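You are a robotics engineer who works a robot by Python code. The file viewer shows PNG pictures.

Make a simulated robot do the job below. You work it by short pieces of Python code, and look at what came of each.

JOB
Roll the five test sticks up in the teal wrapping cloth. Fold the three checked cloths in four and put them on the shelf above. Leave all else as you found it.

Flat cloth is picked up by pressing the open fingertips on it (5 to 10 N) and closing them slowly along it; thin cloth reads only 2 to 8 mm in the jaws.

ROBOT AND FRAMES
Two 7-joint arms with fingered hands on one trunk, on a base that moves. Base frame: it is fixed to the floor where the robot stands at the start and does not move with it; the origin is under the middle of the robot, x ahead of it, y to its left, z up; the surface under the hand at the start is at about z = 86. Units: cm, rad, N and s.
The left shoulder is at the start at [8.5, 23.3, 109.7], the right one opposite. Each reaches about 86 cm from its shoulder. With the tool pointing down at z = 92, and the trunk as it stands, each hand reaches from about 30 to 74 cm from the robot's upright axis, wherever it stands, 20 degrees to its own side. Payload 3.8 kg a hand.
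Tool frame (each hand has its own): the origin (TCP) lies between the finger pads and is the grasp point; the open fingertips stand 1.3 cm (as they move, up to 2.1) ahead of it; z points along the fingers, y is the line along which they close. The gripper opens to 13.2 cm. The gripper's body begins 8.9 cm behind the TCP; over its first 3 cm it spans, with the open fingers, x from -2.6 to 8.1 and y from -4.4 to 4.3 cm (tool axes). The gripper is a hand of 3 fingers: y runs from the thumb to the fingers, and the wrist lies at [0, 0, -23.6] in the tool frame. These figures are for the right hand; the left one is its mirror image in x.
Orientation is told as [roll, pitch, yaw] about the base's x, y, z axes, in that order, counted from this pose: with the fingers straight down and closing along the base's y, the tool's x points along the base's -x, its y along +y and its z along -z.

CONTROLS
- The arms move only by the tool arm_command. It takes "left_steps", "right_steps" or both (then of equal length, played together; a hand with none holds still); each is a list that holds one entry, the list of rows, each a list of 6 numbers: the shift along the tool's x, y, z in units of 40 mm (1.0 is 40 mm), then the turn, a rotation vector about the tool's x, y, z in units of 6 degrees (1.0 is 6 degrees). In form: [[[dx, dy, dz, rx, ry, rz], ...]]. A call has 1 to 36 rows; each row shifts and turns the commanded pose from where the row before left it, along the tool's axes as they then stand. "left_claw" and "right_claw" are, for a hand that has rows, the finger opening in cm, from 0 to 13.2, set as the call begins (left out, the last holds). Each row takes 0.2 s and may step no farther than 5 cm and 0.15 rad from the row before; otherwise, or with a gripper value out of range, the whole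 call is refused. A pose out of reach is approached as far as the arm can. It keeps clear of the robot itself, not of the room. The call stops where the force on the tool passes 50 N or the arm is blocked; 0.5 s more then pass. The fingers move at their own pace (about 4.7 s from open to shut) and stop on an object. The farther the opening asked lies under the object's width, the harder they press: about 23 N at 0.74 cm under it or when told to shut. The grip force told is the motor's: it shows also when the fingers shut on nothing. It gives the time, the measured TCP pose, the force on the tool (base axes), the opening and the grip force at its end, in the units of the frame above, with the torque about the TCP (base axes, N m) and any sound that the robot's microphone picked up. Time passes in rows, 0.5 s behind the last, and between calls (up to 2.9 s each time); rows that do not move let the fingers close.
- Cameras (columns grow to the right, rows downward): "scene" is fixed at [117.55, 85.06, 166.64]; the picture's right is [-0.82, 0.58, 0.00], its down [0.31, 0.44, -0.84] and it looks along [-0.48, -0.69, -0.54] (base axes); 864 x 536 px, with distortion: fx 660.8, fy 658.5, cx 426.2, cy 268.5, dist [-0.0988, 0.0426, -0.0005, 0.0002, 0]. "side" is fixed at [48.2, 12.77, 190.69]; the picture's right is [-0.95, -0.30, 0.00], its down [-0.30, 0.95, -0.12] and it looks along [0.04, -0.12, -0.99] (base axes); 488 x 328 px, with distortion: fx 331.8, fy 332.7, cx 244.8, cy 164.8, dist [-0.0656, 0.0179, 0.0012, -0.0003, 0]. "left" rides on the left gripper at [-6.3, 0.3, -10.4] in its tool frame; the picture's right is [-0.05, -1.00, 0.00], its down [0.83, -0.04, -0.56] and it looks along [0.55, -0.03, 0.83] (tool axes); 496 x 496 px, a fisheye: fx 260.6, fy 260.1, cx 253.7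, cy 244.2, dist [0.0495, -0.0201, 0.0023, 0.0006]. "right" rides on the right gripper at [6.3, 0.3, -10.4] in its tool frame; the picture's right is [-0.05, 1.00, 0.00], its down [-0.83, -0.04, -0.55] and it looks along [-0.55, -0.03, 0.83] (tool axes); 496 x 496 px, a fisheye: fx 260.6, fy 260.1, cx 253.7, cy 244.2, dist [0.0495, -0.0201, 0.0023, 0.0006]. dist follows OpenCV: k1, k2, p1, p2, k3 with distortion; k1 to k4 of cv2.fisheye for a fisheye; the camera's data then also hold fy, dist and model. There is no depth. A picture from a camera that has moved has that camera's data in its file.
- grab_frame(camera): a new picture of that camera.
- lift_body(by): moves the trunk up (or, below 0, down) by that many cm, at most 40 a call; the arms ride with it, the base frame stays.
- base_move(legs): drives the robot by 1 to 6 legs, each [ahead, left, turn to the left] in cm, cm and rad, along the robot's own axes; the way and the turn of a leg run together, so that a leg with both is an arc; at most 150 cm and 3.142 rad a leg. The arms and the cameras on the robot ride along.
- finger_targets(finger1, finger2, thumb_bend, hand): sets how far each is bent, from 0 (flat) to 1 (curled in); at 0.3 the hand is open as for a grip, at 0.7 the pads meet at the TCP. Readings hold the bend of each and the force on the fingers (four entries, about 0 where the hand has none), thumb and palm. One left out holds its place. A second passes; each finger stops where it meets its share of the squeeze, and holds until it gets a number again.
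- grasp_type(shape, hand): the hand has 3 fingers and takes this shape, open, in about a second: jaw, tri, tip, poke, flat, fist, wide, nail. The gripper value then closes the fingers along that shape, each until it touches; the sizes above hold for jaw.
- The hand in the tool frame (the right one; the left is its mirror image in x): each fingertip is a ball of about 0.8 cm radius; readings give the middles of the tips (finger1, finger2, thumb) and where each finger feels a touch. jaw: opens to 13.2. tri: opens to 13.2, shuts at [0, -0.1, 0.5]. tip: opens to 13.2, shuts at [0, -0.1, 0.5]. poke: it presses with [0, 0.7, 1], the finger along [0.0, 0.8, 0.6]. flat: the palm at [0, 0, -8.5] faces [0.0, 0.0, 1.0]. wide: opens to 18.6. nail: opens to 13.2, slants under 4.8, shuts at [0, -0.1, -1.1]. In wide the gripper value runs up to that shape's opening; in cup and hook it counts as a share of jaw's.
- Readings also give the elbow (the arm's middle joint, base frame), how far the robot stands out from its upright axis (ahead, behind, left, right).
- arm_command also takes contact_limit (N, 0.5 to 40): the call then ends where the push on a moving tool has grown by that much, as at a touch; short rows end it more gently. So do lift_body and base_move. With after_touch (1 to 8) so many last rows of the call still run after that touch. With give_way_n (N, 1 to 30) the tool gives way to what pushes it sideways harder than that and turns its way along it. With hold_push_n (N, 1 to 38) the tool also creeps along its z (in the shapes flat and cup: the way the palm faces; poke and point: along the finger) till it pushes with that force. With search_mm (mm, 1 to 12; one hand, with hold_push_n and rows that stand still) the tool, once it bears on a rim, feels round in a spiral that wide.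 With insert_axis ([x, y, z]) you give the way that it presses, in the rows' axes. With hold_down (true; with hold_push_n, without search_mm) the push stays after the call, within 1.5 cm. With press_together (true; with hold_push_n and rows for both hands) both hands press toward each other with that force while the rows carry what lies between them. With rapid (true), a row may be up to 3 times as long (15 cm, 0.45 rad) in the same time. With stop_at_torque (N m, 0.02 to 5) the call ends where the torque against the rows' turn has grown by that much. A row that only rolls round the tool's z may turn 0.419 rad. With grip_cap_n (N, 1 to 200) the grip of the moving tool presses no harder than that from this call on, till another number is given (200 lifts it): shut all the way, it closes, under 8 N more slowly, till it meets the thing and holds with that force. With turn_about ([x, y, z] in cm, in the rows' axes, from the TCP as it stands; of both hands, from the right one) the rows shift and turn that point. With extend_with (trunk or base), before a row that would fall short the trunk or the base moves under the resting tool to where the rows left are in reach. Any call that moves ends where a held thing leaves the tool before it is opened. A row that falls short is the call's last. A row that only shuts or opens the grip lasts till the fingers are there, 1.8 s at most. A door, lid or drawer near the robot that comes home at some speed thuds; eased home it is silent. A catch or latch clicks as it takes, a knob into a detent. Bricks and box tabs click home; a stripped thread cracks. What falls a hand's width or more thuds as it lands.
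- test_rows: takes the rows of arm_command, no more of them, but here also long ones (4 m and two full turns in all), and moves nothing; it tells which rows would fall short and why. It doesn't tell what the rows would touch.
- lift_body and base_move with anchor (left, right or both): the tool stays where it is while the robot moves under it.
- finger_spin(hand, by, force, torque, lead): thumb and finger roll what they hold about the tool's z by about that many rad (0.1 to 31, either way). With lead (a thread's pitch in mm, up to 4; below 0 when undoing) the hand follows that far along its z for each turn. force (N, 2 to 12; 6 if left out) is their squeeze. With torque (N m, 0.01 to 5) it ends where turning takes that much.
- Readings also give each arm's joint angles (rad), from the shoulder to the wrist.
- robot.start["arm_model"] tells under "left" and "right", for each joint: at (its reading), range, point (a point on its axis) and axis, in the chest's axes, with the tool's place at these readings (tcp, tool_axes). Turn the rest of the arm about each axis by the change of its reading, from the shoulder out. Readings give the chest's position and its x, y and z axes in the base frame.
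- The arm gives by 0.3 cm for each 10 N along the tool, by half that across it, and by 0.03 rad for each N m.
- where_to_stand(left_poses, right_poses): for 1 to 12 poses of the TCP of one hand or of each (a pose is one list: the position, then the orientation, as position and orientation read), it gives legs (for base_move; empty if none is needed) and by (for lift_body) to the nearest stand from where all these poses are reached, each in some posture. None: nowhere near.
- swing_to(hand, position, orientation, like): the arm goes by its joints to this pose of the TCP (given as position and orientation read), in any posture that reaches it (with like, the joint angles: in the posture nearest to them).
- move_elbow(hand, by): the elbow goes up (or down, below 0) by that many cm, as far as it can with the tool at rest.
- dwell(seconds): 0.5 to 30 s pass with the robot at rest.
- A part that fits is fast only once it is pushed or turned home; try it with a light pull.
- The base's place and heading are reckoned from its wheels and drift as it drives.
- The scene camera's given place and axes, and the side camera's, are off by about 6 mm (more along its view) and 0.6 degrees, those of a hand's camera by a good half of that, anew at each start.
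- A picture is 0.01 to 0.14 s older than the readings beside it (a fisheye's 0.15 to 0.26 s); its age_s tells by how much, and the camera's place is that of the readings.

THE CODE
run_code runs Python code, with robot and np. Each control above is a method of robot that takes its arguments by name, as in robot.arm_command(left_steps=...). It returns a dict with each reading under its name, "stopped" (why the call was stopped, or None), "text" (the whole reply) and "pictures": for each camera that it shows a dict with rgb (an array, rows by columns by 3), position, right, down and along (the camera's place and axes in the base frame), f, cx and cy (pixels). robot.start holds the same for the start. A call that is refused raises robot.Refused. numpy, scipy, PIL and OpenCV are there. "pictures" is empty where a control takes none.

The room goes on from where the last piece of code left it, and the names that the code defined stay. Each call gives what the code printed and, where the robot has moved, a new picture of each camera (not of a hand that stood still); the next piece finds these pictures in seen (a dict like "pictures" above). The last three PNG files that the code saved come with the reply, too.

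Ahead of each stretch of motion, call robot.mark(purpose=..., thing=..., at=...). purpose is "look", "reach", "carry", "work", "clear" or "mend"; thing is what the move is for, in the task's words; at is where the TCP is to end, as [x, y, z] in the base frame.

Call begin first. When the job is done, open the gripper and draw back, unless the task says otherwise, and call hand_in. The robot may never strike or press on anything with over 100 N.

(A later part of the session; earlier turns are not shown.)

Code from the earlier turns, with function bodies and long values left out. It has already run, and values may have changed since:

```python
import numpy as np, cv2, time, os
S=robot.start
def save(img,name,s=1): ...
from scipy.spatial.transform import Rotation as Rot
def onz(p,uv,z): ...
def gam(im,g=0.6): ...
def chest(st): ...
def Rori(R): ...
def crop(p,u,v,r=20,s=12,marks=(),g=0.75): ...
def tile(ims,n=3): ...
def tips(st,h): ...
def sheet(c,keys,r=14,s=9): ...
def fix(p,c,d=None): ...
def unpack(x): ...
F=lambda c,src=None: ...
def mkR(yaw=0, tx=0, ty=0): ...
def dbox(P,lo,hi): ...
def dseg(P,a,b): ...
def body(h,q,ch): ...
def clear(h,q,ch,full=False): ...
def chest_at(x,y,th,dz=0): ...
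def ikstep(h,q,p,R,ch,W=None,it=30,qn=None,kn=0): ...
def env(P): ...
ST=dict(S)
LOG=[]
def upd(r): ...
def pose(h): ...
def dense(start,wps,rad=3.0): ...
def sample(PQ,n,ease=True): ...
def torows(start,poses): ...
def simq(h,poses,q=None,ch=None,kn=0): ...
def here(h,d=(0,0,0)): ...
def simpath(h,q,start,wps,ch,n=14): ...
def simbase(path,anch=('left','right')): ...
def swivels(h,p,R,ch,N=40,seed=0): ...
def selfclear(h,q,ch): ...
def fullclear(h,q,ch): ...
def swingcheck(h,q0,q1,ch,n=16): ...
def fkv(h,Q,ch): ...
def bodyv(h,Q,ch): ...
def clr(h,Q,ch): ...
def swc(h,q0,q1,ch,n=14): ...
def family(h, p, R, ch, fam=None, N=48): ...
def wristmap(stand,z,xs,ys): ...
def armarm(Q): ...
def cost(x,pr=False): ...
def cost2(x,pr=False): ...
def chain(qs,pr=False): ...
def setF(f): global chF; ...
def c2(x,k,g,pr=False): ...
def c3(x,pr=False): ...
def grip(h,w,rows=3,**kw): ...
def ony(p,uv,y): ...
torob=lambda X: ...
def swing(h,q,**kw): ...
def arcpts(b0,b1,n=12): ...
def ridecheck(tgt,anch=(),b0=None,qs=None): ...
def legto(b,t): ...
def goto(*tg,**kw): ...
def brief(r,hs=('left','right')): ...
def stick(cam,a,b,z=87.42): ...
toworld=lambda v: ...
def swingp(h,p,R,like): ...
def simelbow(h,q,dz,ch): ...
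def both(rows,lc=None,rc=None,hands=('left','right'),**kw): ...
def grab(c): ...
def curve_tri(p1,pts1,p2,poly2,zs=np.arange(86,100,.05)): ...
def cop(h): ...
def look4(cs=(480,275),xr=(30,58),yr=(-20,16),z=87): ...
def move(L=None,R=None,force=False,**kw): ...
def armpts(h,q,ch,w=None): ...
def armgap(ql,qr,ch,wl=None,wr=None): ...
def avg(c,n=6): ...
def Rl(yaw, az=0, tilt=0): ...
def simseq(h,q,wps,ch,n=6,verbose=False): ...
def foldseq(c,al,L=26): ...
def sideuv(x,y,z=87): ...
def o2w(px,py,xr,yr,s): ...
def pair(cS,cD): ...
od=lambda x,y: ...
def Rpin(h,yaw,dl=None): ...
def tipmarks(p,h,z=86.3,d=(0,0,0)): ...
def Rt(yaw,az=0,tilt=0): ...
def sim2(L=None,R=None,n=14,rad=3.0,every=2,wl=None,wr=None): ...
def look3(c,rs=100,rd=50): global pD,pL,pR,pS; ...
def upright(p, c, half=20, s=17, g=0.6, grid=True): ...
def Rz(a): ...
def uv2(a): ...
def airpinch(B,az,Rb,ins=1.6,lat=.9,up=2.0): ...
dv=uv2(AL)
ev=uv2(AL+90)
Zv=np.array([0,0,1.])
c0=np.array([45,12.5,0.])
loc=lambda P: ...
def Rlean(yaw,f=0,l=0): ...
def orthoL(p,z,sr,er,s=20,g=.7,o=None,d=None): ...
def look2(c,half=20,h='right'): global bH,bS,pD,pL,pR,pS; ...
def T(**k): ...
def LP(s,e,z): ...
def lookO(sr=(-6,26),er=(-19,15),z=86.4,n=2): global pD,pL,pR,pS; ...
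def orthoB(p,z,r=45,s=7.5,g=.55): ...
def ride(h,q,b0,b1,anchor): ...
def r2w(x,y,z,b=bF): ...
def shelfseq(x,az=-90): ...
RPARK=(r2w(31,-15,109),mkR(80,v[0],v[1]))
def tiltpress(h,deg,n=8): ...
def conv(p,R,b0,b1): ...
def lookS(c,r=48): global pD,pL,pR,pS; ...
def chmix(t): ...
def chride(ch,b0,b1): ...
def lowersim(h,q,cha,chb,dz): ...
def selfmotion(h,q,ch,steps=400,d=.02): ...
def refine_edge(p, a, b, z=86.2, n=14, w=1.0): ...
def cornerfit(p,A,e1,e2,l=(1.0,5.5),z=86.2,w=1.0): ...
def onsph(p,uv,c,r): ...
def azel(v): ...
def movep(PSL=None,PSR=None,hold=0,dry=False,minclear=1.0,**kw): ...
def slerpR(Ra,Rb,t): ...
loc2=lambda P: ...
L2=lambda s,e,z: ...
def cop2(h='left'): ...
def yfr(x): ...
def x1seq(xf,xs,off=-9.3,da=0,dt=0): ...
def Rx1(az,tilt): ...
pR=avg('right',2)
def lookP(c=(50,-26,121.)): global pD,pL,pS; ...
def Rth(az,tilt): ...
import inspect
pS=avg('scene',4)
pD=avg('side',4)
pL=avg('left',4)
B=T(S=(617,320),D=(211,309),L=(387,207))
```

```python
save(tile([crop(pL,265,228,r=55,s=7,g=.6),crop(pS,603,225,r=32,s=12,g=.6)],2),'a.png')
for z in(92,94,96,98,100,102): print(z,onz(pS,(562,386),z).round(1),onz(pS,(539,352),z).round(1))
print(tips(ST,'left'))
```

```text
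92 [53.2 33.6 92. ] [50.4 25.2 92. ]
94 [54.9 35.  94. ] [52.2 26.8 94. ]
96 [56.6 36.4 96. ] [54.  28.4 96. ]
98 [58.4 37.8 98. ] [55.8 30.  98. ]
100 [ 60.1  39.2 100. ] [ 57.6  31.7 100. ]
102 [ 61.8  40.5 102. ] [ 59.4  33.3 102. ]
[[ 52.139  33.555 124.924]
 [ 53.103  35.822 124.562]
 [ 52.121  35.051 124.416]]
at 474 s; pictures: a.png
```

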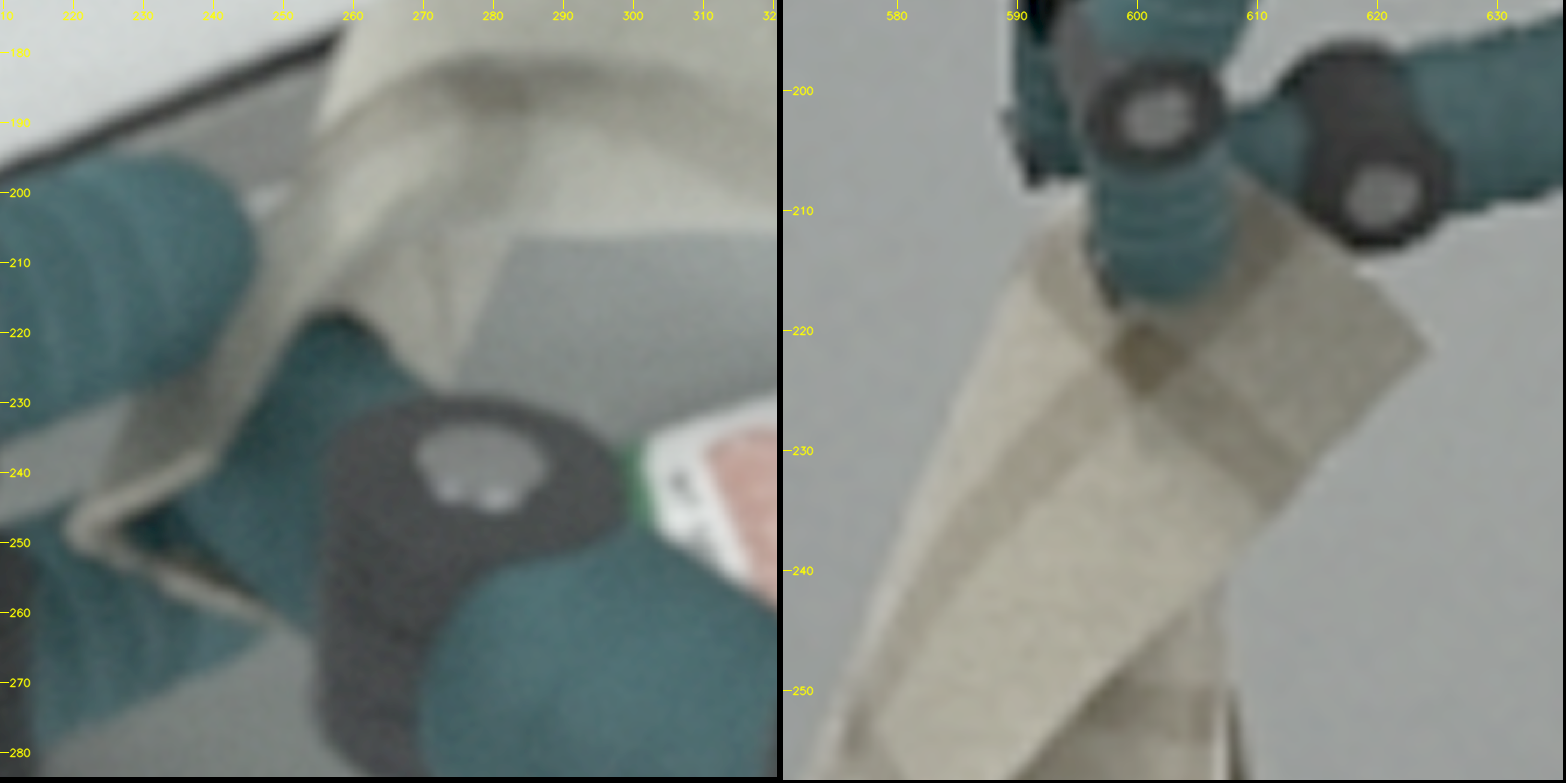

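```python
import itertools
pt,R0=pose('left'); Brel=B[0]-pt; ch=chest(ST)
qL=np.array(ST['left_joint angles']); qR=np.array(ST['right_joint angles'])
print(Rz(30))
res=[]
for th in(75,90,105,120):
  for hp in [(54,18,121.5),(54,22,121.5),(50,22,121.5),(56,25,121.5),(52,26,121.5)]:
    Rh=Rz(th)@R0; hp=np.array(hp,float)
    oL=simseq('left',qL,[((pt+hp)/2,Rz(th/2)@R0),(hp,Rh)],ch)
    Bp=hp+Rz(th)@Brel; az=-103+th
    Rr=Rt(az,az,62); g=Bp+2*uv2(az)+2*Zv; pre=g-10*Rr[:,2]
    oR=simseq('right',qR,[((RPARK[0] if len(np.shape(RPARK[0]))else RPARK),Rr)][:0]+[(pre,Rr),(g,Rr)],ch)
    gap=armgap(oL[-1][3],oR[-1][3],ch,None,None)
    print(th,hp,'L',oL[-1][:3],oL[-1][3].round(2),'R',[o[:3] for o in oR],oR[-1][3].round(2),gap)
```

```text
[[ 0.866 -0.5    0.   ]
 [ 0.5    0.866  0.   ]
 [ 0.     0.     1.   ]]
75 [ 54.   18.  121.5] L ((15.0, 'beak', 'upper'), 0.0, np.float64(0.02)) [ 2.82  0.64 -1.87  1.03 -1.33  1.99 -1.11] R [((10.8, 'beak', 'fore'), 0.0, np.float64(0.02)), ((11.1, 'beak', 'fore'), 0.0, np.float64(0.14))] [ 2.76  0.03 -2.11  1.59 -2.06  1.71 -0.26] (10.2, 'fing', 'fing')
75 [ 54.   22.  121.5] L ((15.1, 'beak', 'upper'), 0.0, np.float64(0.02)) [ 2.85  0.78 -1.86  1.24 -1.32  1.99 -1.04] R [((8.4, 'beak', 'hand'), 0.0, np.float64(0.02)), ((8.4, 'beak', 'fore'), 0.0, np.float64(0.11))] [ 2.79 -0.07 -2.08  1.5  -2.    1.72 -0.29] (10.2, 'fing', 'fing')
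75 [ 50.   22.  121.5] L ((15.2, 'beak', 'upper'), 0.0, np.float64(0.03)) [ 2.93  0.77 -1.91  1.34 -1.21  1.97 -0.95] R [((10.3, 'beak', 'cam'), 0.0, np.float64(0.03)), ((11.4, 'beak', 'fore'), 0.0, np.float64(0.06))] [ 2.85 -0.03 -2.04  1.67 -1.95  1.78 -0.18] (10.0, 'upper', 'fore')
75 [ 56.   25.  121.5] L ((15.0, 'beak', 'upper'), 0.0, np.float64(0.02)) [ 2.85  0.88 -1.86  1.31 -1.36  1.99 -1.07] R [((5.1, 'beak', 'hand'), 0.0, np.float64(0.02)), ((5.2, 'beak', 'fore'), 0.0, np.float64(0.11))] [ 2.78 -0.16 -2.08  1.32 -1.97  1.69 -0.37] (9.6, 'upper', 'fore')
75 [ 52.   26.  121.5] L ((15.1, 'beak', 'upper'), 0.0, np.float64(0.02)) [ 2.94  0.9  -1.91  1.45 -1.25  1.97 -0.96] R [((7.0, 'beak', 'cam'), 0.0, np.float64(0.02)), ((7.4, 'beak', 'hand'), 0.0, np.float64(0.06))] [ 2.84 -0.14 -2.02  1.48 -1.93  1.77 -0.28] (8.3, 'upper', 'fore')
90 [ 54.   18.  121.5] L ((15.4, 'beak', 'upper'), 0.0, np.float64(0.03)) [ 2.88  0.43 -2.3   0.75 -0.99  1.98 -1.1 ] R [((11.1, 'shelf', 'upper'), 0.0, np.float64(0.02)), ((13.6, 'frz', 'fore'), 0.0, np.float64(0.17))] [ 2.74  0.2  -2.11  1.82 -2.36  1.62 -0.2 ] (10.2, 'fing', 'fing')
90 [ 54.   22.  121.5] L ((15.4, 'beak', 'upper'), 0.0, np.float64(0.03)) [ 2.92  0.62 -2.17  1.02 -1.09  1.98 -0.98] R [((11.3, 'shelf', 'upper'), 0.0, np.float64(0.02)), ((12.9, 'frz', 'hand'), 0.0, np.float64(0.13))] [ 2.77  0.1  -2.07  1.75 -2.28  1.63 -0.21] (10.2, 'fing', 'fing')
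90 [ 50.   22.  121.5] L ((15.6, 'beak', 'upper'), 1.4, np.float64(0.02)) [ 2.95  0.64 -2.11  1.15 -1.05  1.99 -0.85] R [((11.7, 'shelf', 'upper'), 0.0, np.float64(0.02)), ((12.9, 'frz', 'hand'), 0.0, np.float64(0.08))] [ 2.83  0.12 -2.06  1.91 -2.23  1.69 -0.12] (9.4, 'fing', 'fing')
90 [ 56.   25.  121.5] L ((15.3, 'beak', 'upper'), 0.0, np.float64(0.03)) [ 2.91  0.73 -2.13  1.11 -1.17  1.98 -0.98] R [((10.1, 'beak', 'cam'), 0.0, np.float64(0.02)), ((11.0, 'beak', 'cam'), 0.0, np.float64(0.13))] [ 2.77  0.01 -2.06  1.61 -2.24  1.59 -0.27] (10.2, 'fing', 'fing')
90 [ 52.   26.  121.5] L ((15.5, 'beak', 'upper'), 1.7, np.float64(0.02)) [ 2.95  0.78 -2.08  1.28 -1.12  1.99 -0.84] R [((10.9, 'beak', 'cam'), 0.0, np.float64(0.02)), ((11.2, 'beak', 'cam'), 0.0, np.float64(0.06))] [ 2.84  0.01 -2.03  1.75 -2.18  1.66 -0.19] (9.2, 'fing', 'fing')
105 [ 54.   18.  121.5] L ((15.7, 'beak', 'upper'), 4.6, np.float64(0.02)) [ 2.84  0.32 -2.55  0.57 -0.76  1.99 -1.02] R [((11.2, 'shelf', 'upper'), 0.0, np.float64(0.02)), ((14.8, 'table', 'hand'), 0.0, np.float64(0.16))] [ 2.69  0.36 -2.15  1.97 -2.7   1.48 -0.18] (9.2, 'fing', 'fing')
105 [ 54.   22.  121.5] L ((15.7, 'beak', 'upper'), 1.3, np.float64(0.02)) [ 2.93  0.43 -2.55  0.78 -0.77  1.99 -0.97] R [((11.5, 'shelf', 'upper'), 0.0, np.float64(0.02)), ((13.8, 'frz', 'fore'), 0.0, np.float64(0.18))] [ 2.74  0.26 -2.11  1.92 -2.61  1.5  -0.17] (9.9, 'fing', 'fing')
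105 [ 50.   22.  121.5] L ((16.0, 'beak', 'upper'), 3.2, np.float64(0.02)) [ 2.95  0.47 -2.44  0.93 -0.78  1.99 -0.83] R [((11.8, 'shelf', 'upper'), 0.0, np.float64(0.02)), ((14.0, 'frz', 'fore'), 0.0, np.float64(0.12))] [ 2.8   0.26 -2.12  2.08 -2.57  1.58 -0.08] (8.3, 'fing', 'fing')
105 [ 56.   25.  121.5] L ((15.6, 'beak', 'upper'), 0.0, np.float64(0.02)) [ 2.94  0.53 -2.51  0.87 -0.86  1.99 -0.97] R [((11.5, 'shelf', 'upper'), 0.0, np.float64(0.02)), ((13.1, 'frz', 'hand'), 0.0, np.float64(0.17))] [ 2.73  0.17 -2.08  1.8  -2.56  1.47 -0.21] (10.2, 'fing', 'fing')
105 [ 52.   26.  121.5] L ((15.9, 'beak', 'upper'), 3.4, np.float64(0.02)) [ 2.95  0.64 -2.32  1.09 -0.93  1.99 -0.77] R [((11.9, 'shelf', 'upper'), 0.0, np.float64(0.02)), ((13.0, 'frz', 'hand'), 0.0, np.float64(0.1))] [ 2.81  0.16 -2.07  1.94 -2.49  1.55 -0.13] (8.2, 'fing', 'fing')
120 [ 54.   18.  121.5] L ((16.0, 'beak', 'upper'), 10.0, np.float64(0.02)) [ 2.8   0.33 -2.55  0.52 -0.71  1.99 -0.8 ] R [((10.8, 'shelf', 'upper'), 4.4, np.float64(0.02)), ((13.6, 'table', 'hand'), 5.0, np.float64(0.02))] [ 2.95  0.16 -2.55  2.   -2.84  1.21  0.37] (9.0, 'fing', 'fing')
120 [ 54.   22.  121.5] L ((16.1, 'beak', 'upper'), 7.9, np.float64(0.02)) [ 2.87  0.42 -2.55  0.68 -0.72  1.99 -0.78] R [((11.3, 'shelf', 'upper'), 0.0, np.float64(0.02)), ((14.6, 'table', 'hand'), 0.9, np.float64(0.02))] [ 2.95  0.15 -2.45  1.99 -2.84  1.23  0.28] (8.7, 'fing', 'fing')
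120 [ 50.   22.  121.5] L ((16.1, 'beak', 'upper'), 6.9, np.float64(0.02)) [ 2.95  0.42 -2.55  0.83 -0.64  1.99 -0.68] R [((11.8, 'shelf', 'upper'), 1.4, np.float64(0.02)), ((14.5, 'table', 'hand'), 1.2, np.float64(0.02))] [ 2.95  0.23 -2.39  2.15 -2.84  1.35  0.23] (8.5, 'fing', 'fing')
120 [ 56.   25.  121.5] L ((16.0, 'beak', 'upper'), 6.6, np.float64(0.02)) [ 2.87  0.49 -2.55  0.74 -0.77  1.99 -0.81] R [((11.5, 'shelf', 'upper'), 0.0, np.float64(0.02)), ((14.6, 'frz', 'hand'), 0.0, np.float64(0.03))] [ 2.85  0.2  -2.31  1.89 -2.83  1.23  0.08] (8.7, 'fing', 'fing')
120 [ 52.   26.  121.5] L ((15.9, 'beak', 'upper'), 5.3, np.float64(0.02)) [ 2.95  0.52 -2.55  0.93 -0.71  1.99 -0.7 ] R [((12.0, 'shelf', 'upper'), 0.0, np.float64(0.03)), ((14.3, 'frz', 'hand'), 0.0, np.float64(0.03))] [ 2.8   0.28 -2.18  2.04 -2.83  1.38 -0.04] (7.8, 'fing', 'fing')
at 474 s; pictures: none, as the robot has not moved
```

```python
def desc(R):
    z=R[:,2]; t=np.degrees(np.arccos(-z[2])); az=np.degrees(np.arctan2(z[1],z[0]))
    ax=np.cross([0,0,-1],z); n=np.linalg.norm(ax)
    Ru=Rot.from_rotvec(-ax/n*np.radians(t)).as_matrix()@R if n>1e-6 else R
    yaw=np.degrees(np.arctan2(-Ru[0,1],Ru[1,1]))
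    return (round(yaw),round(az),round(t))
print(len(LOG))
for i,l in enumerate(LOG[-75:]):
    p,R=l[2][-1]; print(len(LOG)-75+i,l[0][0],np.round(p,1),desc(R),np.round(l[3],2))
```

```text
151
76 l [ 48.5  21.2 113. ] (-172, -22, 28) [ 2.45  1.13 -1.22  1.91 -1.46  1.8  -2.68]
77 r [ 41.5   3.8 113. ] (68, -22, 30) [ 2.48  1.03 -1.31  1.78 -1.48  1.54  1.13]
78 l [64.3 15.  95. ] (-165, -5, 28) [ 2.18  0.94 -1.53  1.48 -1.79  1.46 -2.83]
79 r [57.2 -2.7 95. ] (68, -10, 28) [ 2.13  0.74 -1.42  1.21 -1.63  1.17  0.79]
80 l [ 50.  19. 102.] (-75, -75, 48) [ 1.97  1.55 -1.21  2.27 -1.71  0.85 -0.95]
81 r [ 53.   4. 122.] (68, -22, 42) [ 2.58  0.75 -1.34  1.26 -1.64  1.48  0.92]
82 l [ 44.5  12.5 101. ] (-48, -48, 50) [ 2.12  1.04 -1.26  2.33 -2.17  1.49  0.  ]
83 r [ 49.5   2.  119.7] (38, -22, 22) [ 2.56  0.7  -1.32  1.   -1.42  1.72  1.23]
84 l [ 48.1   5.8 100. ] (-35, -35, 46) [ 2.15  0.78 -1.32  1.93 -2.15  1.57  0.03]
85 l [49.6  5.5 99.1] (-35, -35, 46) [ 2.13  0.79 -1.33  1.91 -2.17  1.54  0.  ]
86 l [ 47.   22.9 113. ] (-112, -31, 24) [ 2.43  1.21 -1.16  1.95 -1.36  1.77 -1.63]
87 r [ 39.2   3.6 113. ] (68, -12, 22) [ 2.44  1.06 -1.23  1.72 -1.33  1.61  1.06]
88 l [ 46.9  23.9 112.5] (-112, -27, 22) [ 2.42  1.21 -1.17  1.95 -1.34  1.8  -1.64]
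89 r [ 38.4   3.  112.5] (68, -14, 14) [ 2.44  1.02 -1.25  1.62 -1.26  1.71  1.01]
90 l [65.6 16.7 95. ] (-112, -22, 27) [ 2.07  1.07 -1.39  1.56 -1.8   1.38 -1.96]
91 r [56.9 -4.9 95. ] (68, -22, 27) [ 2.15  0.72 -1.44  1.18 -1.69  1.23  0.79]
92 l [ 43.8  25.6 113.5] (-112, -22, 24) [ 2.55  1.22 -1.23  2.04 -1.26  1.81 -1.55]
93 r [ 35.1   3.9 113.5] (48, -22, 6) [ 2.48  1.   -1.27  1.57 -1.13  1.84  1.36]
94 l [67.5 16.  95.8] (-112, -22, 27) [ 2.11  1.04 -1.45  1.46 -1.76  1.34 -2.02]
95 r [58.7 -5.7 95.5] (60, -22, 30) [ 2.14  0.69 -1.43  1.12 -1.72  1.19  0.9 ]
96 l [50.2 20.3 89.6] (-100, -14, 42) [ 2.08  0.98 -1.56  2.26 -2.17  1.68 -0.97]
97 r [48.1 -2.7 89.6] (72, -27, 44) [ 2.08  0.98 -1.61  1.94 -2.28  1.16  1.4 ]
98 l [49.4 20.7 89.3] (-100, -14, 42) [ 2.07  0.97 -1.56  2.28 -2.18  1.7  -0.94]
99 r [47.8 -3.  89.3] (72, -27, 44) [ 2.08  0.99 -1.62  1.94 -2.28  1.14  1.41]
100 l [48.7 21.8 98. ] (-100, -22, 20) [ 2.19  1.17 -1.32  2.09 -1.58  1.59 -1.33]
101 r [ 37.    0.6 100. ] (72, -22, 25) [ 2.33  1.2  -1.46  2.09 -1.57  1.35  1.16]
102 l [52.3  7.3 90.8] (-7, 83, 1) [ 2.11  0.61 -1.4   1.09 -1.42  1.6  -0.18]
103 r [ 17.5   8.1 109. ] (80, 27, 16) [ 2.51  1.57 -1.16  2.36 -0.85  1.51  1.05]
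104 l [52.3  7.6 88. ] (-7, 83, 1) [ 2.07  0.62 -1.41  1.14 -1.44  1.54 -0.16]
105 l [ 49.7  30.3 117. ] (21, -61, 30) [ 2.34  1.58 -1.03  2.   -1.2   1.61  0.45]
106 l [ 62.5 -25.  134.2] (-3, -91, 66) [ 2.37  1.06 -0.92  0.62 -1.36  1.24 -0.45]
107 l [ 62.5 -20.3 123. ] (-3, -93, 52) [ 2.17  1.26 -0.96  1.   -1.32  1.34 -0.31]
108 l [ 61.6 -30.8 133.6] (-3, -84, 70) [ 2.34  0.99 -0.96  0.68 -1.49  1.04 -0.39]
109 l [ 56.  -27.5 130. ] (-3, -88, 60) [ 2.34  1.11 -1.05  0.98 -1.44  1.19 -0.14]
110 l [ 56.8 -20.2 127. ] (-3, -93, 54) [ 2.26  1.3  -1.    1.18 -1.31  1.31 -0.12]
111 l [ 58.6 -17.5 122.4] (-3, -93, 60) [ 2.04  1.5  -0.94  1.43 -1.23  1.07 -0.13]
112 l [ 64.5 -30.  134.3] (-3, -74, 72) [ 1.8   0.88 -0.88  0.76 -1.72  0.8  -0.38]
113 l [ 64.3 -20.2 123. ] (-3, -90, 53) [ 1.61  1.07 -0.81  0.91 -1.41  1.16 -0.46]
114 l [ 64.3  -9.  126.5] (-3, -90, 48) [ 1.55  1.36 -0.75  1.19 -1.32  1.32 -0.36]
115 l [ 78.8  15.8 110. ] (69, -7, 14) [ 1.43  1.53 -1.01  1.06 -1.66  1.64  0.49]
116 l [83.   3.  89.5] (61, 151, 1) [ 1.34  1.52 -0.66  0.62 -1.69  1.72  0.12]
117 l [83.1  3.  87.8] (61, 151, 1) [ 1.33  1.5  -0.66  0.59 -1.69  1.7   0.1 ]
118 l [ 76.5  -5.5 106. ] (58, -25, 17) [ 1.52  1.66 -0.55  1.2  -1.78  1.83  0.53]
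119 l [ 42.2 -11.2 124. ] (30, -77, 36) [ 2.52  1.63 -1.03  1.92 -1.27  1.8   1.09]
120 l [ 54.  22. 121.] (15, -92, 36) [ 2.27  1.36 -1.    1.53 -1.08  1.56  0.16]
121 r [ 43.6   9.3 104.2] (40, 40, 62) [ 1.52  1.09 -0.66  2.01 -1.48  0.86  1.48]
122 r [ 49.3  17.3 102.1] (48, 48, 64) [ 1.6   0.81 -0.78  1.82 -1.53  0.84  1.38]
123 l [ 44.6  24.9 111.5] (68, -22, 18) [ 2.5   1.22 -1.26  1.99 -1.23  1.78  1.54]
124 r [ 36.9   5.8 114. ] (66, -22, 24) [ 2.37  0.99 -1.04  1.81 -1.42  1.79  1.23]
125 l [65.9 17.  92.9] (68, -22, 10) [ 2.09  0.96 -1.46  1.23 -1.5   1.47  0.93]
126 r [59.3 -4.3 96. ] (66, -22, 28) [ 2.09  0.6  -1.25  1.03 -1.82  1.32  0.74]
127 l [55.5 20.9 88.4] (68, 158, 1) [ 2.01  1.07 -1.44  1.59 -1.39  1.49  1.15]
128 r [44.6  0.7 89.5] (68, -22, 43) [ 1.87  0.99 -1.35  2.1  -2.33  1.33  1.46]
129 l [53.6 21.6 87.9] (68, 173, 1) [ 2.    1.1  -1.44  1.69 -1.4   1.47  1.22]
130 l [58.7 19.1 87.9] (68, 167, 1) [ 2.    1.   -1.43  1.4  -1.4   1.51  1.04]
131 l [56.  20.4 87.7] (68, 173, 1) [ 1.99  1.05 -1.42  1.55 -1.41  1.49  1.13]
132 l [54.  21.5 88.1] (81, 171, 3) [ 1.99  1.09 -1.41  1.64 -1.38  1.49  1.4 ]
133 l [52.8 21.7 87.6] (81, 179, 1) [ 1.98  1.1  -1.42  1.71 -1.4   1.47  1.47]
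134 l [52.7 21.8 94.2] (81, -179, 2) [ 2.08  1.12 -1.36  1.68 -1.32  1.6   1.46]
135 l [51.2 11.1 92. ] (-9, 81, 1) [ 2.08  0.76 -1.33  1.35 -1.44  1.64 -0.1 ]
136 r [ 17.5   8.1 109. ] (80, 27, 16) [ 2.23  1.51 -0.82  2.36 -0.88  1.59  1.13]
137 l [51.6 11.1 88. ] (-10, 80, 1) [ 2.01  0.75 -1.35  1.36 -1.48  1.58 -0.11]
138 l [ 51.  13. 105.] (-5, -40, 5) [ 2.24  0.86 -1.22  1.39 -1.37  1.78 -0.01]
139 l [ 50.9  36.3 119. ] (66, -31, 38) [ 2.44  1.68 -1.    2.16 -1.36  1.78  1.23]
140 l [ 61. -25. 137.] (64, -30, 60) [ 2.58  1.05 -1.2   1.01 -2.26  1.72  0.9 ]
141 l [ 43.8 -25.2 123.3] (72, -22, 55) [ 2.72  0.95 -1.64  1.52 -1.85  1.89  1.72]
142 l [ 43.  -25.4 122.8] (100, -22, 55) [ 2.68  0.93 -1.59  1.54 -1.87  1.92  2.22]
143 l [ 43.  -25.3 123.2] (100, -22, 55) [ 2.69  0.93 -1.59  1.53 -1.87  1.92  2.21]
144 l [ 37.5 -22.3 126.8] (76, -32, 55) [ 2.79  0.96 -1.52  1.65 -1.76  1.93  1.92]
145 l [ 60.  -18.5  91. ] (-102, -12, 46) [ 2.15  1.29 -1.82  1.85 -2.13  1.51 -1.12]
146 l [ 68.2 -20.6  89.3] (-100, -10, 44) [ 2.08  1.27 -1.81  1.53 -2.09  1.33 -1.33]
147 l [ 69.3 -18.6  89.7] (-100, -10, 44) [ 2.08  1.33 -1.81  1.58 -2.11  1.32 -1.34]
148 l [ 71.  -17.9  89.4] (-100, -10, 44) [ 2.09  1.35 -1.85  1.56 -2.1   1.27 -1.36]
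149 l [ 63.  -7. 107.] (-112, -22, 42) [ 2.4   1.81 -1.6   2.08 -1.9   1.62 -1.69]
150 l [ 44.   -8.9 125. ] (-153, -73, 36) [ 2.68  1.61 -1.22  1.87 -1.27  1.76 -2.2 ]
at 474 s; pictures: none, as the robot has not moved
```

```python
for th in(115,130,145):
  for hp in [(54,22,122),(55,27,122),(50,25,122)]:
   for (azt,t) in[(-44+th,12),(-44+th,20),(-80+th,20),(0,15)]:
    yaw=-124+th; Rh=Rt(yaw,azt,t); hp=np.array(hp,float)
    oL=simseq('left',qL,[(hp,Rh)],ch)
    Bp=hp+Rz(th)@Brel; az=-103+th
    Rr=Rt(az,az,60); g=Bp+2*uv2(az)+2*Zv; pre=g-10*Rr[:,2]
    oR=simseq('right',qR,[(pre,Rr),(g,Rr)],ch)
    gap=armgap(oL[-1][3],oR[-1][3],ch,None,None)
    print(th,hp,(azt,t),'L',oL[-1][1],float(oL[-1][2]),oL[-1][3].round(2),'R',[(o[0][0],o[1],float(o[2])) for o in oR],oR[-1][3].round(2),gap)
```

```text
115 [ 54.  22. 122.] (71, 12) L 0.0 0.26 [ 2.61  1.22 -1.32  1.62 -1.41  1.72 -2.34] R [(11.4, 0.0, 0.02), (15.7, 0.0, 0.03)] [ 2.66  0.43 -2.08  2.   -2.83  1.37 -0.27] (10.3, 'fing', 'fing')
115 [ 54.  22. 122.] (71, 20) L 0.0 0.19 [ 2.63  1.14 -1.36  1.57 -1.45  1.82 -2.39] R [(11.4, 0.0, 0.02), (15.7, 0.0, 0.03)] [ 2.66  0.43 -2.08  2.   -2.83  1.37 -0.27] (10.3, 'fing', 'fing')
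115 [ 54.  22. 122.] (35, 20) L 0.0 0.27 [ 2.62  1.24 -1.34  1.81 -1.58  1.69 -2.29] R [(11.4, 0.0, 0.02), (15.7, 0.0, 0.03)] [ 2.66  0.43 -2.08  2.   -2.83  1.37 -0.27] (10.3, 'fing', 'fing')
115 [ 54.  22. 122.] (0, 15) L 0.0 0.32 [ 2.57  1.37 -1.3   1.92 -1.59  1.52 -2.2 ] R [(11.4, 0.0, 0.02), (15.7, 0.0, 0.03)] [ 2.66  0.43 -2.08  2.   -2.83  1.37 -0.27] (10.2, 'fing', 'fing')
115 [ 55.  27. 122.] (71, 12) L 0.0 0.26 [ 2.6   1.36 -1.31  1.71 -1.39  1.74 -2.39] R [(11.8, 0.0, 0.02), (14.4, 0.0, 0.14)] [ 2.71  0.28 -2.04  1.9  -2.72  1.38 -0.26] (10.3, 'fing', 'fing')
115 [ 55.  27. 122.] (71, 20) L 0.0 0.17 [ 2.63  1.28 -1.34  1.67 -1.43  1.84 -2.43] R [(11.8, 0.0, 0.02), (14.4, 0.0, 0.14)] [ 2.71  0.28 -2.04  1.9  -2.72  1.38 -0.26] (10.3, 'fing', 'fing')
115 [ 55.  27. 122.] (35, 20) L 0.0 0.26 [ 2.61  1.39 -1.31  1.89 -1.55  1.7  -2.35] R [(11.8, 0.0, 0.02), (14.4, 0.0, 0.14)] [ 2.71  0.28 -2.04  1.9  -2.72  1.38 -0.26] (10.3, 'fing', 'fing')
115 [ 55.  27. 122.] (0, 15) L 0.0 0.33 [ 2.57  1.52 -1.28  1.98 -1.54  1.52 -2.28] R [(11.8, 0.0, 0.02), (14.4, 0.0, 0.14)] [ 2.71  0.28 -2.04  1.9  -2.72  1.38 -0.26] (10.2, 'fing', 'fing')
115 [ 50.  25. 122.] (71, 12) L 0.0 0.25 [ 2.65  1.29 -1.29  1.79 -1.34  1.76 -2.23] R [(12.1, 0.0, 0.02), (15.1, 0.0, 0.13)] [ 2.77  0.35 -2.08  2.11 -2.73  1.48 -0.17] (10.3, 'fing', 'fing')
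115 [ 50.  25. 122.] (71, 20) L 0.0 0.15 [ 2.67  1.21 -1.32  1.74 -1.37  1.86 -2.28] R [(12.1, 0.0, 0.02), (15.1, 0.0, 0.13)] [ 2.77  0.35 -2.08  2.11 -2.73  1.48 -0.17] (10.3, 'fing', 'fing')
115 [ 50.  25. 122.] (35, 20) L 0.0 0.26 [ 2.67  1.31 -1.3   1.95 -1.5   1.75 -2.19] R [(12.1, 0.0, 0.02), (15.1, 0.0, 0.13)] [ 2.77  0.35 -2.08  2.11 -2.73  1.48 -0.17] (10.3, 'fing', 'fing')
115 [ 50.  25. 122.] (0, 15) L 0.0 0.3 [ 2.63  1.43 -1.26  2.06 -1.52  1.57 -2.11] R [(12.1, 0.0, 0.02), (15.1, 0.0, 0.13)] [ 2.77  0.35 -2.08  2.11 -2.73  1.48 -0.17] (10.2, 'fing', 'fing')
130 [ 54.  22. 122.] (86, 12) L 0.0 0.19 [ 2.64  1.14 -1.37  1.59 -1.46  1.81 -2.08] R [(6.0, 21.8, 0.02), (13.4, 12.0, 0.02)] [ 2.95  0.18 -2.5   1.99 -2.84  1.13  0.33] (12.9, 'fing', 'cam')
130 [ 54.  22. 122.] (86, 20) L 0.0 0.09 [ 2.66  1.05 -1.41  1.5  -1.47  1.91 -2.16] R [(6.0, 21.8, 0.02), (13.4, 12.0, 0.02)] [ 2.95  0.18 -2.5   1.99 -2.84  1.13  0.33] (12.9, 'fing', 'cam')
130 [ 54.  22. 122.] (50, 20) L 0.0 0.18 [ 2.66  1.13 -1.4   1.73 -1.61  1.83 -2.05] R [(6.0, 21.8, 0.02), (13.4, 12.0, 0.02)] [ 2.95  0.18 -2.5   1.99 -2.84  1.13  0.33] (12.5, 'fing', 'cam')
130 [ 54.  22. 122.] (0, 15) L 0.0 0.3 [ 2.62  1.29 -1.35  1.93 -1.68  1.63 -1.89] R [(6.0, 21.8, 0.02), (13.4, 12.0, 0.02)] [ 2.95  0.18 -2.5   1.99 -2.84  1.13  0.33] (12.1, 'fing', 'cam')
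130 [ 55.  27. 122.] (86, 12) L 0.0 0.17 [ 2.64  1.28 -1.35  1.69 -1.44  1.83 -2.12] R [(11.6, 7.3, 0.02), (15.9, 6.9, 0.02)] [ 2.95  0.17 -2.38  1.94 -2.84  1.16  0.21] (10.9, 'fing', 'fing')
130 [ 55.  27. 122.] (86, 20) L 0.0 0.07 [ 2.66  1.2  -1.38  1.62 -1.46  1.93 -2.19] R [(11.6, 7.3, 0.02), (15.9, 6.9, 0.02)] [ 2.95  0.17 -2.38  1.94 -2.84  1.16  0.21] (10.7, 'fing', 'fing')
130 [ 55.  27. 122.] (50, 20) L 0.0 0.16 [ 2.65  1.28 -1.37  1.84 -1.6   1.85 -2.1 ] R [(11.6, 7.3, 0.02), (15.9, 6.9, 0.02)] [ 2.95  0.17 -2.38  1.94 -2.84  1.16  0.21] (10.8, 'fing', 'fing')
130 [ 55.  27. 122.] (0, 15) L 0.0 0.3 [ 2.61  1.44 -1.32  2.01 -1.65  1.64 -1.96] R [(11.6, 7.3, 0.02), (15.9, 6.9, 0.02)] [ 2.95  0.17 -2.38  1.94 -2.84  1.16  0.21] (10.8, 'fing', 'fing')
130 [ 50.  25. 122.] (86, 12) L 0.0 0.15 [ 2.68  1.21 -1.34  1.76 -1.38  1.86 -1.97] R [(6.8, 15.1, 0.02), (15.8, 8.4, 0.02)] [ 2.95  0.29 -2.34  2.16 -2.84  1.32  0.16] (11.3, 'fing', 'fing')
130 [ 50.  25. 122.] (86, 20) L 0.0 0.05 [ 2.7   1.13 -1.37  1.68 -1.39  1.96 -2.03] R [(6.8, 15.1, 0.02), (15.8, 8.4, 0.02)] [ 2.95  0.29 -2.34  2.16 -2.84  1.32  0.16] (11.1, 'fing', 'fing')
130 [ 50.  25. 122.] (50, 20) L 0.0 0.12 [ 2.71  1.19 -1.36  1.89 -1.53  1.89 -1.95] R [(6.8, 15.1, 0.02), (15.8, 8.4, 0.02)] [ 2.95  0.29 -2.34  2.16 -2.84  1.32  0.16] (11.3, 'fing', 'fing')
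130 [ 50.  25. 122.] (0, 15) L 0.0 0.28 [ 2.67  1.34 -1.31  2.07 -1.6   1.7  -1.8 ] R [(6.8, 15.1, 0.02), (15.8, 8.4, 0.02)] [ 2.95  0.29 -2.34  2.16 -2.84  1.32  0.16] (11.1, 'fing', 'cam')
145 [ 54.  22. 122.] (101, 12) L 0.0 0.1 [ 2.67  1.05 -1.42  1.51 -1.48  1.91 -1.85] R [(6.2, 0.0, 0.19), (7.1, 0.0, 0.34)] [ 2.04  0.82 -1.53  1.93 -0.19 -0.65  2.36] (10.3, 'fing', 'fing')
145 [ 54.  22. 122.] (101, 20) L 0.0 0.05 [ 2.73  0.97 -1.54  1.4  -1.43  1.96 -1.96] R [(6.2, 0.0, 0.19), (7.1, 0.0, 0.34)] [ 2.04  0.82 -1.53  1.93 -0.19 -0.65  2.36] (10.3, 'fing', 'fing')
145 [ 54.  22. 122.] (65, 20) L 0.0 0.05 [ 2.69  1.01 -1.46  1.62 -1.62  1.96 -1.85] R [(6.2, 0.0, 0.19), (7.1, 0.0, 0.34)] [ 2.04  0.82 -1.53  1.93 -0.19 -0.65  2.36] (10.3, 'fing', 'fing')
145 [ 54.  22. 122.] (0, 15) L 0.0 0.24 [ 2.66  1.19 -1.4   1.9  -1.73  1.77 -1.61] R [(6.2, 0.0, 0.19), (7.1, 0.0, 0.34)] [ 2.04  0.82 -1.53  1.93 -0.19 -0.65  2.36] (10.2, 'fing', 'fing')
145 [ 55.  27. 122.] (101, 12) L 0.0 0.07 [ 2.67  1.2  -1.4   1.63 -1.47  1.93 -1.88] R [(7.8, 0.0, 0.19), (6.0, 0.0, 0.36)] [ 2.23  0.68 -1.7   1.89 -0.2  -0.77  2.55] (10.3, 'fing', 'fing')
145 [ 55.  27. 122.] (101, 20) L 0.0 0.03 [ 2.74  1.12 -1.53  1.53 -1.43  1.98 -1.97] R [(7.8, 0.0, 0.19), (6.0, 0.0, 0.36)] [ 2.23  0.68 -1.7   1.89 -0.2  -0.77  2.55] (10.3, 'fing', 'fing')
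145 [ 55.  27. 122.] (65, 20) L 0.0 0.03 [ 2.68  1.16 -1.43  1.75 -1.61  1.98 -1.88] R [(7.8, 0.0, 0.19), (6.0, 0.0, 0.36)] [ 2.23  0.68 -1.7   1.89 -0.2  -0.77  2.55] (10.3, 'fing', 'fing')
145 [ 55.  27. 122.] (0, 15) L 0.0 0.24 [ 2.65  1.34 -1.37  2.   -1.71  1.77 -1.67] R [(7.8, 0.0, 0.19), (6.0, 0.0, 0.36)] [ 2.23  0.68 -1.7   1.89 -0.2  -0.77  2.55] (10.2, 'fing', 'fing')
145 [ 50.  25. 122.] (101, 12) L 0.0 0.05 [ 2.71  1.12 -1.39  1.69 -1.4   1.96 -1.73] R [(8.3, 0.0, 0.06), (6.4, 0.0, 0.18)] [ 2.13  0.82 -1.61  2.1  -0.18 -0.83  2.41] (10.3, 'fing', 'fing')
145 [ 50.  25. 122.] (101, 20) L 0.0 0.06 [ 2.85  1.05 -1.63  1.59 -1.3   1.94 -1.84] R [(8.3, 0.0, 0.06), (6.4, 0.0, 0.18)] [ 2.13  0.82 -1.61  2.1  -0.18 -0.83  2.41] (10.3, 'fing', 'fing')
145 [ 50.  25. 122.] (65, 20) L 0.0 0.04 [ 2.8   1.08 -1.52  1.78 -1.49  1.96 -1.74] R [(8.3, 0.0, 0.06), (6.4, 0.0, 0.18)] [ 2.13  0.82 -1.61  2.1  -0.18 -0.83  2.41] (10.3, 'fing', 'fing')
145 [ 50.  25. 122.] (0, 15) L 0.0 0.17 [ 2.71  1.24 -1.36  2.04 -1.64  1.83 -1.52] R [(8.3, 0.0, 0.06), (6.4, 0.0, 0.18)] [ 2.13  0.82 -1.61  2.1  -0.18 -0.83  2.41] (10.2, 'fing', 'fing')
at 474 s; pictures: none, as the robot has not moved
```

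```python
import types,builtins
used=set()
def names(co):
    import dis
    s={i.argval for i in dis.get_instructions(co) if i.opname=='LOAD_GLOBAL'}
    for c in co.co_consts:
        if isinstance(c,types.CodeType): s|=names(c)
    return s
G=globals(); U={}
for k,v in list(G.items()):
    if isinstance(v,types.FunctionType) and v.__globals__ is G:
        for n in names(v.__code__):
            if n in G and not isinstance(G[n],(types.FunctionType,types.ModuleType,type)): U.setdefault(n,[]).append(k)
for n,v in sorted(U.items()): print(n,v)
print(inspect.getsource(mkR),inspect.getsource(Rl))
```

```text
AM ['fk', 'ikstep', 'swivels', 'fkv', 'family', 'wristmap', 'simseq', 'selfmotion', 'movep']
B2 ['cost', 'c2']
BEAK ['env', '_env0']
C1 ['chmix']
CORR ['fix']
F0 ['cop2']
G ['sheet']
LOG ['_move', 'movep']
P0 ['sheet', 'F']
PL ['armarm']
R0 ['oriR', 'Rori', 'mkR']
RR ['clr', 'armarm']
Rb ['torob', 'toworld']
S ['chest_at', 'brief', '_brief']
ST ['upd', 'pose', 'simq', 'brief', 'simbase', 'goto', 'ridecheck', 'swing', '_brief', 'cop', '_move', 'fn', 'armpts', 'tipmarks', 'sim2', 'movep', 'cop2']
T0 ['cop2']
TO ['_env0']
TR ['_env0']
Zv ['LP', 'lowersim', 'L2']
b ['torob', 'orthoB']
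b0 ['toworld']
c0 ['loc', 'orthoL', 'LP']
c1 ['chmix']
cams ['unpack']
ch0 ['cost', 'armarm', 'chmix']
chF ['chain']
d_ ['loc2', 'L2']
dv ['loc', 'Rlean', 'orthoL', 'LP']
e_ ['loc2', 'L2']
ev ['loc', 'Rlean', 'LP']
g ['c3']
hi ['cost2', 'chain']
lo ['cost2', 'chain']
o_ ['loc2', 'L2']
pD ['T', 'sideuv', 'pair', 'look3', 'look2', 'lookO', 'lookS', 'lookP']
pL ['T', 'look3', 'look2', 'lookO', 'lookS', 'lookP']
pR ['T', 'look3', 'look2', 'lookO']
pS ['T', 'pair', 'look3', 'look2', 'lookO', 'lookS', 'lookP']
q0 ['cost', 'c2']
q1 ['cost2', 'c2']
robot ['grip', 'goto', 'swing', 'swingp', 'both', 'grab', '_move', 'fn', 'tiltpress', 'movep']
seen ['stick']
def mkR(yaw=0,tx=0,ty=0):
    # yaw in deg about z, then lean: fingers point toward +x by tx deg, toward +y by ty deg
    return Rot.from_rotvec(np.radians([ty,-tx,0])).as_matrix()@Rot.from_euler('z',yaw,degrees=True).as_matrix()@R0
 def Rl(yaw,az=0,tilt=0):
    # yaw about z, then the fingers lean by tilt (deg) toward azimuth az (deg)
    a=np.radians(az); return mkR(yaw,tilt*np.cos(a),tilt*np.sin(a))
at 474 s; pictures: none, as the robot has not moved
```

```python
RL0=pose('left')[1]; R0=np.diag([-1.,1,-1]); print(np.round(Rt(-124,-44,36)-RL0,2)); print(type(S),type(G))
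def srch(ths,hps,tl,rt=60):
  for th in ths:
   for hp in hps:
    hp=np.array(hp,float); Bp=hp+Rz(th)@Brel; az=-103+th
    Rr=Rt(az,az,rt); gg=Bp+2*uv2(az)+2*Zv; pre=gg-10*Rr[:,2]
    oR=simseq('right',qR,[(pre,Rr),(gg,Rr)],ch)
    print(th,hp,'R',[(o[0][:2],o[1],float(o[2])) for o in oR],oR[-1][3].round(2))
    for (da,t) in tl:
        Rh=Rt(-124+th,-44+th+da,t); oL=simseq('left',qL,[(hp,Rh)],ch)
        print('     ',(da,t),'L',oL[-1][1],float(oL[-1][2]),oL[-1][3].round(2),armgap(oL[-1][3],oR[-1][3],ch,None,None))
srch((75,90,105,120,135),[(54,22,122),(52,16,122)],[(0,10),(0,22),(-35,22)])
```

```text
[[ 0.27  1.63  0.6 ]
 [ 1.65 -0.25  0.1 ]
 [-0.55  0.28  0.03]]
<class 'dict'> <class 'dict'>
75 [ 54.  22. 122.] R [((7.0, 'shelf'), 9.8, 0.02), ((14.8, 'shelf'), 6.1, 0.02)] [ 1.99  0.29 -0.99  1.79 -2.67  1.93  2.98]
      (0, 10) L 0.0 0.03 [ 2.79  0.87 -1.79  1.   -1.06  1.98 -1.19] (9.3, 'fing', 'hand')
      (0, 22) L 0.0 0.03 [ 2.82  0.84 -1.8   1.11 -1.19  1.98 -1.14] (9.3, 'fing', 'hand')
      (-35, 22) L 0.0 0.08 [ 2.68  1.02 -1.46  1.35 -1.36  1.93 -0.96] (9.4, 'fing', 'hand')
75 [ 52.  16. 122.] R [((6.0, 'shelf'), 8.3, 0.02), ((9.8, 'shelf'), 4.7, 0.02)] [ 1.93  0.48 -0.97  1.95 -2.61  1.91  2.96]
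      (0, 10) L 0.0 0.02 [ 2.78  0.65 -1.83  0.75 -1.01  1.99 -1.23] (9.3, 'fing', 'hand')
      (0, 22) L 0.0 0.02 [ 2.8   0.62 -1.83  0.85 -1.16  1.99 -1.18] (9.3, 'fing', 'hand')
      (-35, 22) L 0.0 0.09 [ 2.69  0.83 -1.48  1.18 -1.36  1.91 -0.95] (9.4, 'fing', 'hand')
90 [ 54.  22. 122.] R [((5.9, 'shelf'), 0.0, 0.06), ((9.9, 'shelf'), 0.0, 0.09)] [ 1.95  0.46 -0.98  1.9  -2.56  1.66  2.84]
      (0, 10) L 0.0 0.03 [ 2.83  0.81 -1.93  0.92 -0.96  1.98 -1.  ] (9.3, 'fing', 'hand')
      (0, 22) L 0.0 0.02 [ 2.88  0.73 -2.03  0.96 -1.04  1.99 -1.  ] (9.3, 'fing', 'hand')
      (-35, 22) L 0.0 0.04 [ 2.73  0.95 -1.56  1.27 -1.33  1.97 -0.75] (9.4, 'fing', 'hand')
90 [ 52.  16. 122.] R [((6.7, 'shelf'), 0.0, 0.08), ((8.5, 'shelf'), 0.0, 0.17)] [ 1.85  0.62 -0.9   2.02 -2.53  1.63  2.76]
      (0, 10) L 0.0 0.02 [ 2.82  0.56 -2.09  0.63 -0.81  1.98 -1.08] (9.3, 'fing', 'hand')
      (0, 22) L 0.0 0.02 [ 2.87  0.45 -2.27  0.63 -0.82  1.99 -1.13] (9.3, 'fing', 'hand')
      (-35, 22) L 0.0 0.03 [ 2.72  0.75 -1.55  1.07 -1.35  1.97 -0.76] (9.4, 'fing', 'hand')
105 [ 54.  22. 122.] R [((7.9, 'shelf'), 0.0, 0.07), ((5.9, 'shelf'), 0.0, 0.1)] [ 2.15  0.72 -1.27  1.93 -2.32  1.15  2.86]
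      (0, 10) L 0.0 0.02 [ 2.85  0.76 -2.06  0.84 -0.86  1.99 -0.81] (9.3, 'fing', 'hand')
      (0, 22) L 0.0 0.03 [ 2.93  0.57 -2.4   0.78 -0.74  1.98 -0.94] (9.3, 'fing', 'hand')
      (-35, 22) L 0.0 0.03 [ 2.8   0.87 -1.75  1.15 -1.23  1.97 -0.58] (9.4, 'fing', 'hand')
105 [ 52.  16. 122.] R [((11.0, 'shelf'), 0.0, 0.16), ((7.3, 'shelf'), 0.0, 0.21)] [ 2.06  0.9  -1.21  2.01 -2.28  1.09  2.75]
      (0, 10) L 0.2 0.02 [ 2.86  0.44 -2.55  0.5  -0.42  1.99 -0.98] (9.3, 'fing', 'hand')
      (0, 22) L 2.7 0.02 [ 2.86  0.36 -2.55  0.52 -0.56  1.99 -0.99] (9.0, 'fing', 'hand')
      (-35, 22) L 0.0 0.02 [ 2.78  0.66 -1.75  0.91 -1.22  1.98 -0.61] (9.4, 'fing', 'hand')
120 [ 54.  22. 122.] R [((9.0, 'shelf'), 0.0, 0.17), ((6.4, 'shelf'), 0.0, 0.48)] [ 2.06  0.79 -1.2   1.85 -2.14  0.88  2.46]
      (0, 10) L 0.0 0.02 [ 2.89  0.68 -2.27  0.76 -0.69  1.99 -0.64] (9.3, 'fing', 'hand')
      (0, 22) L 2.9 0.02 [ 2.91  0.51 -2.55  0.69 -0.59  1.99 -0.77] (8.9, 'fing', 'hand')
      (-35, 22) L 0.0 0.03 [ 2.86  0.77 -1.95  1.02 -1.09  1.98 -0.43] (9.4, 'fing', 'hand')
120 [ 52.  16. 122.] R [((9.6, 'shelf'), 0.0, 0.18), ((6.7, 'shelf'), 0.0, 0.45)] [ 1.99  0.96 -1.16  1.9  -2.04  0.82  2.32]
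      (0, 10) L 1.7 0.02 [ 2.85  0.44 -2.55  0.49 -0.4   1.99 -0.72] (9.0, 'fing', 'hand')
      (0, 22) L 5.9 0.02 [ 2.84  0.37 -2.55  0.5  -0.52  1.99 -0.74] (8.4, 'fing', 'hand')
      (-35, 22) L 0.0 0.02 [ 2.85  0.52 -2.07  0.71 -0.97  1.99 -0.52] (9.4, 'fing', 'hand')
135 [ 54.  22. 122.] R [((6.4, 'shelf'), 0.0, 0.2), ((5.9, 'shelf'), 0.0, 0.67)] [ 2.01  0.8  -1.17  1.69 -1.72  0.69  1.88]
      (0, 10) L 0.1 0.02 [ 2.91  0.6  -2.55  0.68 -0.45  1.99 -0.5 ] (9.3, 'fing', 'hand')
      (0, 22) L 6.3 0.02 [ 2.88  0.52 -2.55  0.64 -0.54  1.99 -0.53] (8.1, 'fing', 'hand')
      (-35, 22) L 0.0 0.02 [ 2.91  0.64 -2.24  0.85 -0.87  1.99 -0.33] (9.4, 'fing', 'hand')
135 [ 52.  16. 122.] R [((4.8, 'shelf'), 0.0, 0.2), ((4.6, 'shelf'), 0.0, 0.67)] [ 1.96  0.95 -1.13  1.72 -1.55  0.68  1.69]
      (0, 10) L 2.9 0.02 [ 2.84  0.45 -2.55  0.49 -0.37  1.99 -0.46] (8.7, 'fing', 'hand')
      (0, 22) L 8.5 0.02 [ 2.82  0.39 -2.55  0.49 -0.46  1.99 -0.48] (7.8, 'fing', 'hand')
      (-35, 22) L 1.5 0.02 [ 2.87  0.36 -2.55  0.53 -0.57  1.99 -0.46] (9.1, 'fing', 'hand')
at 474 s; pictures: none, as the robot has not moved
```

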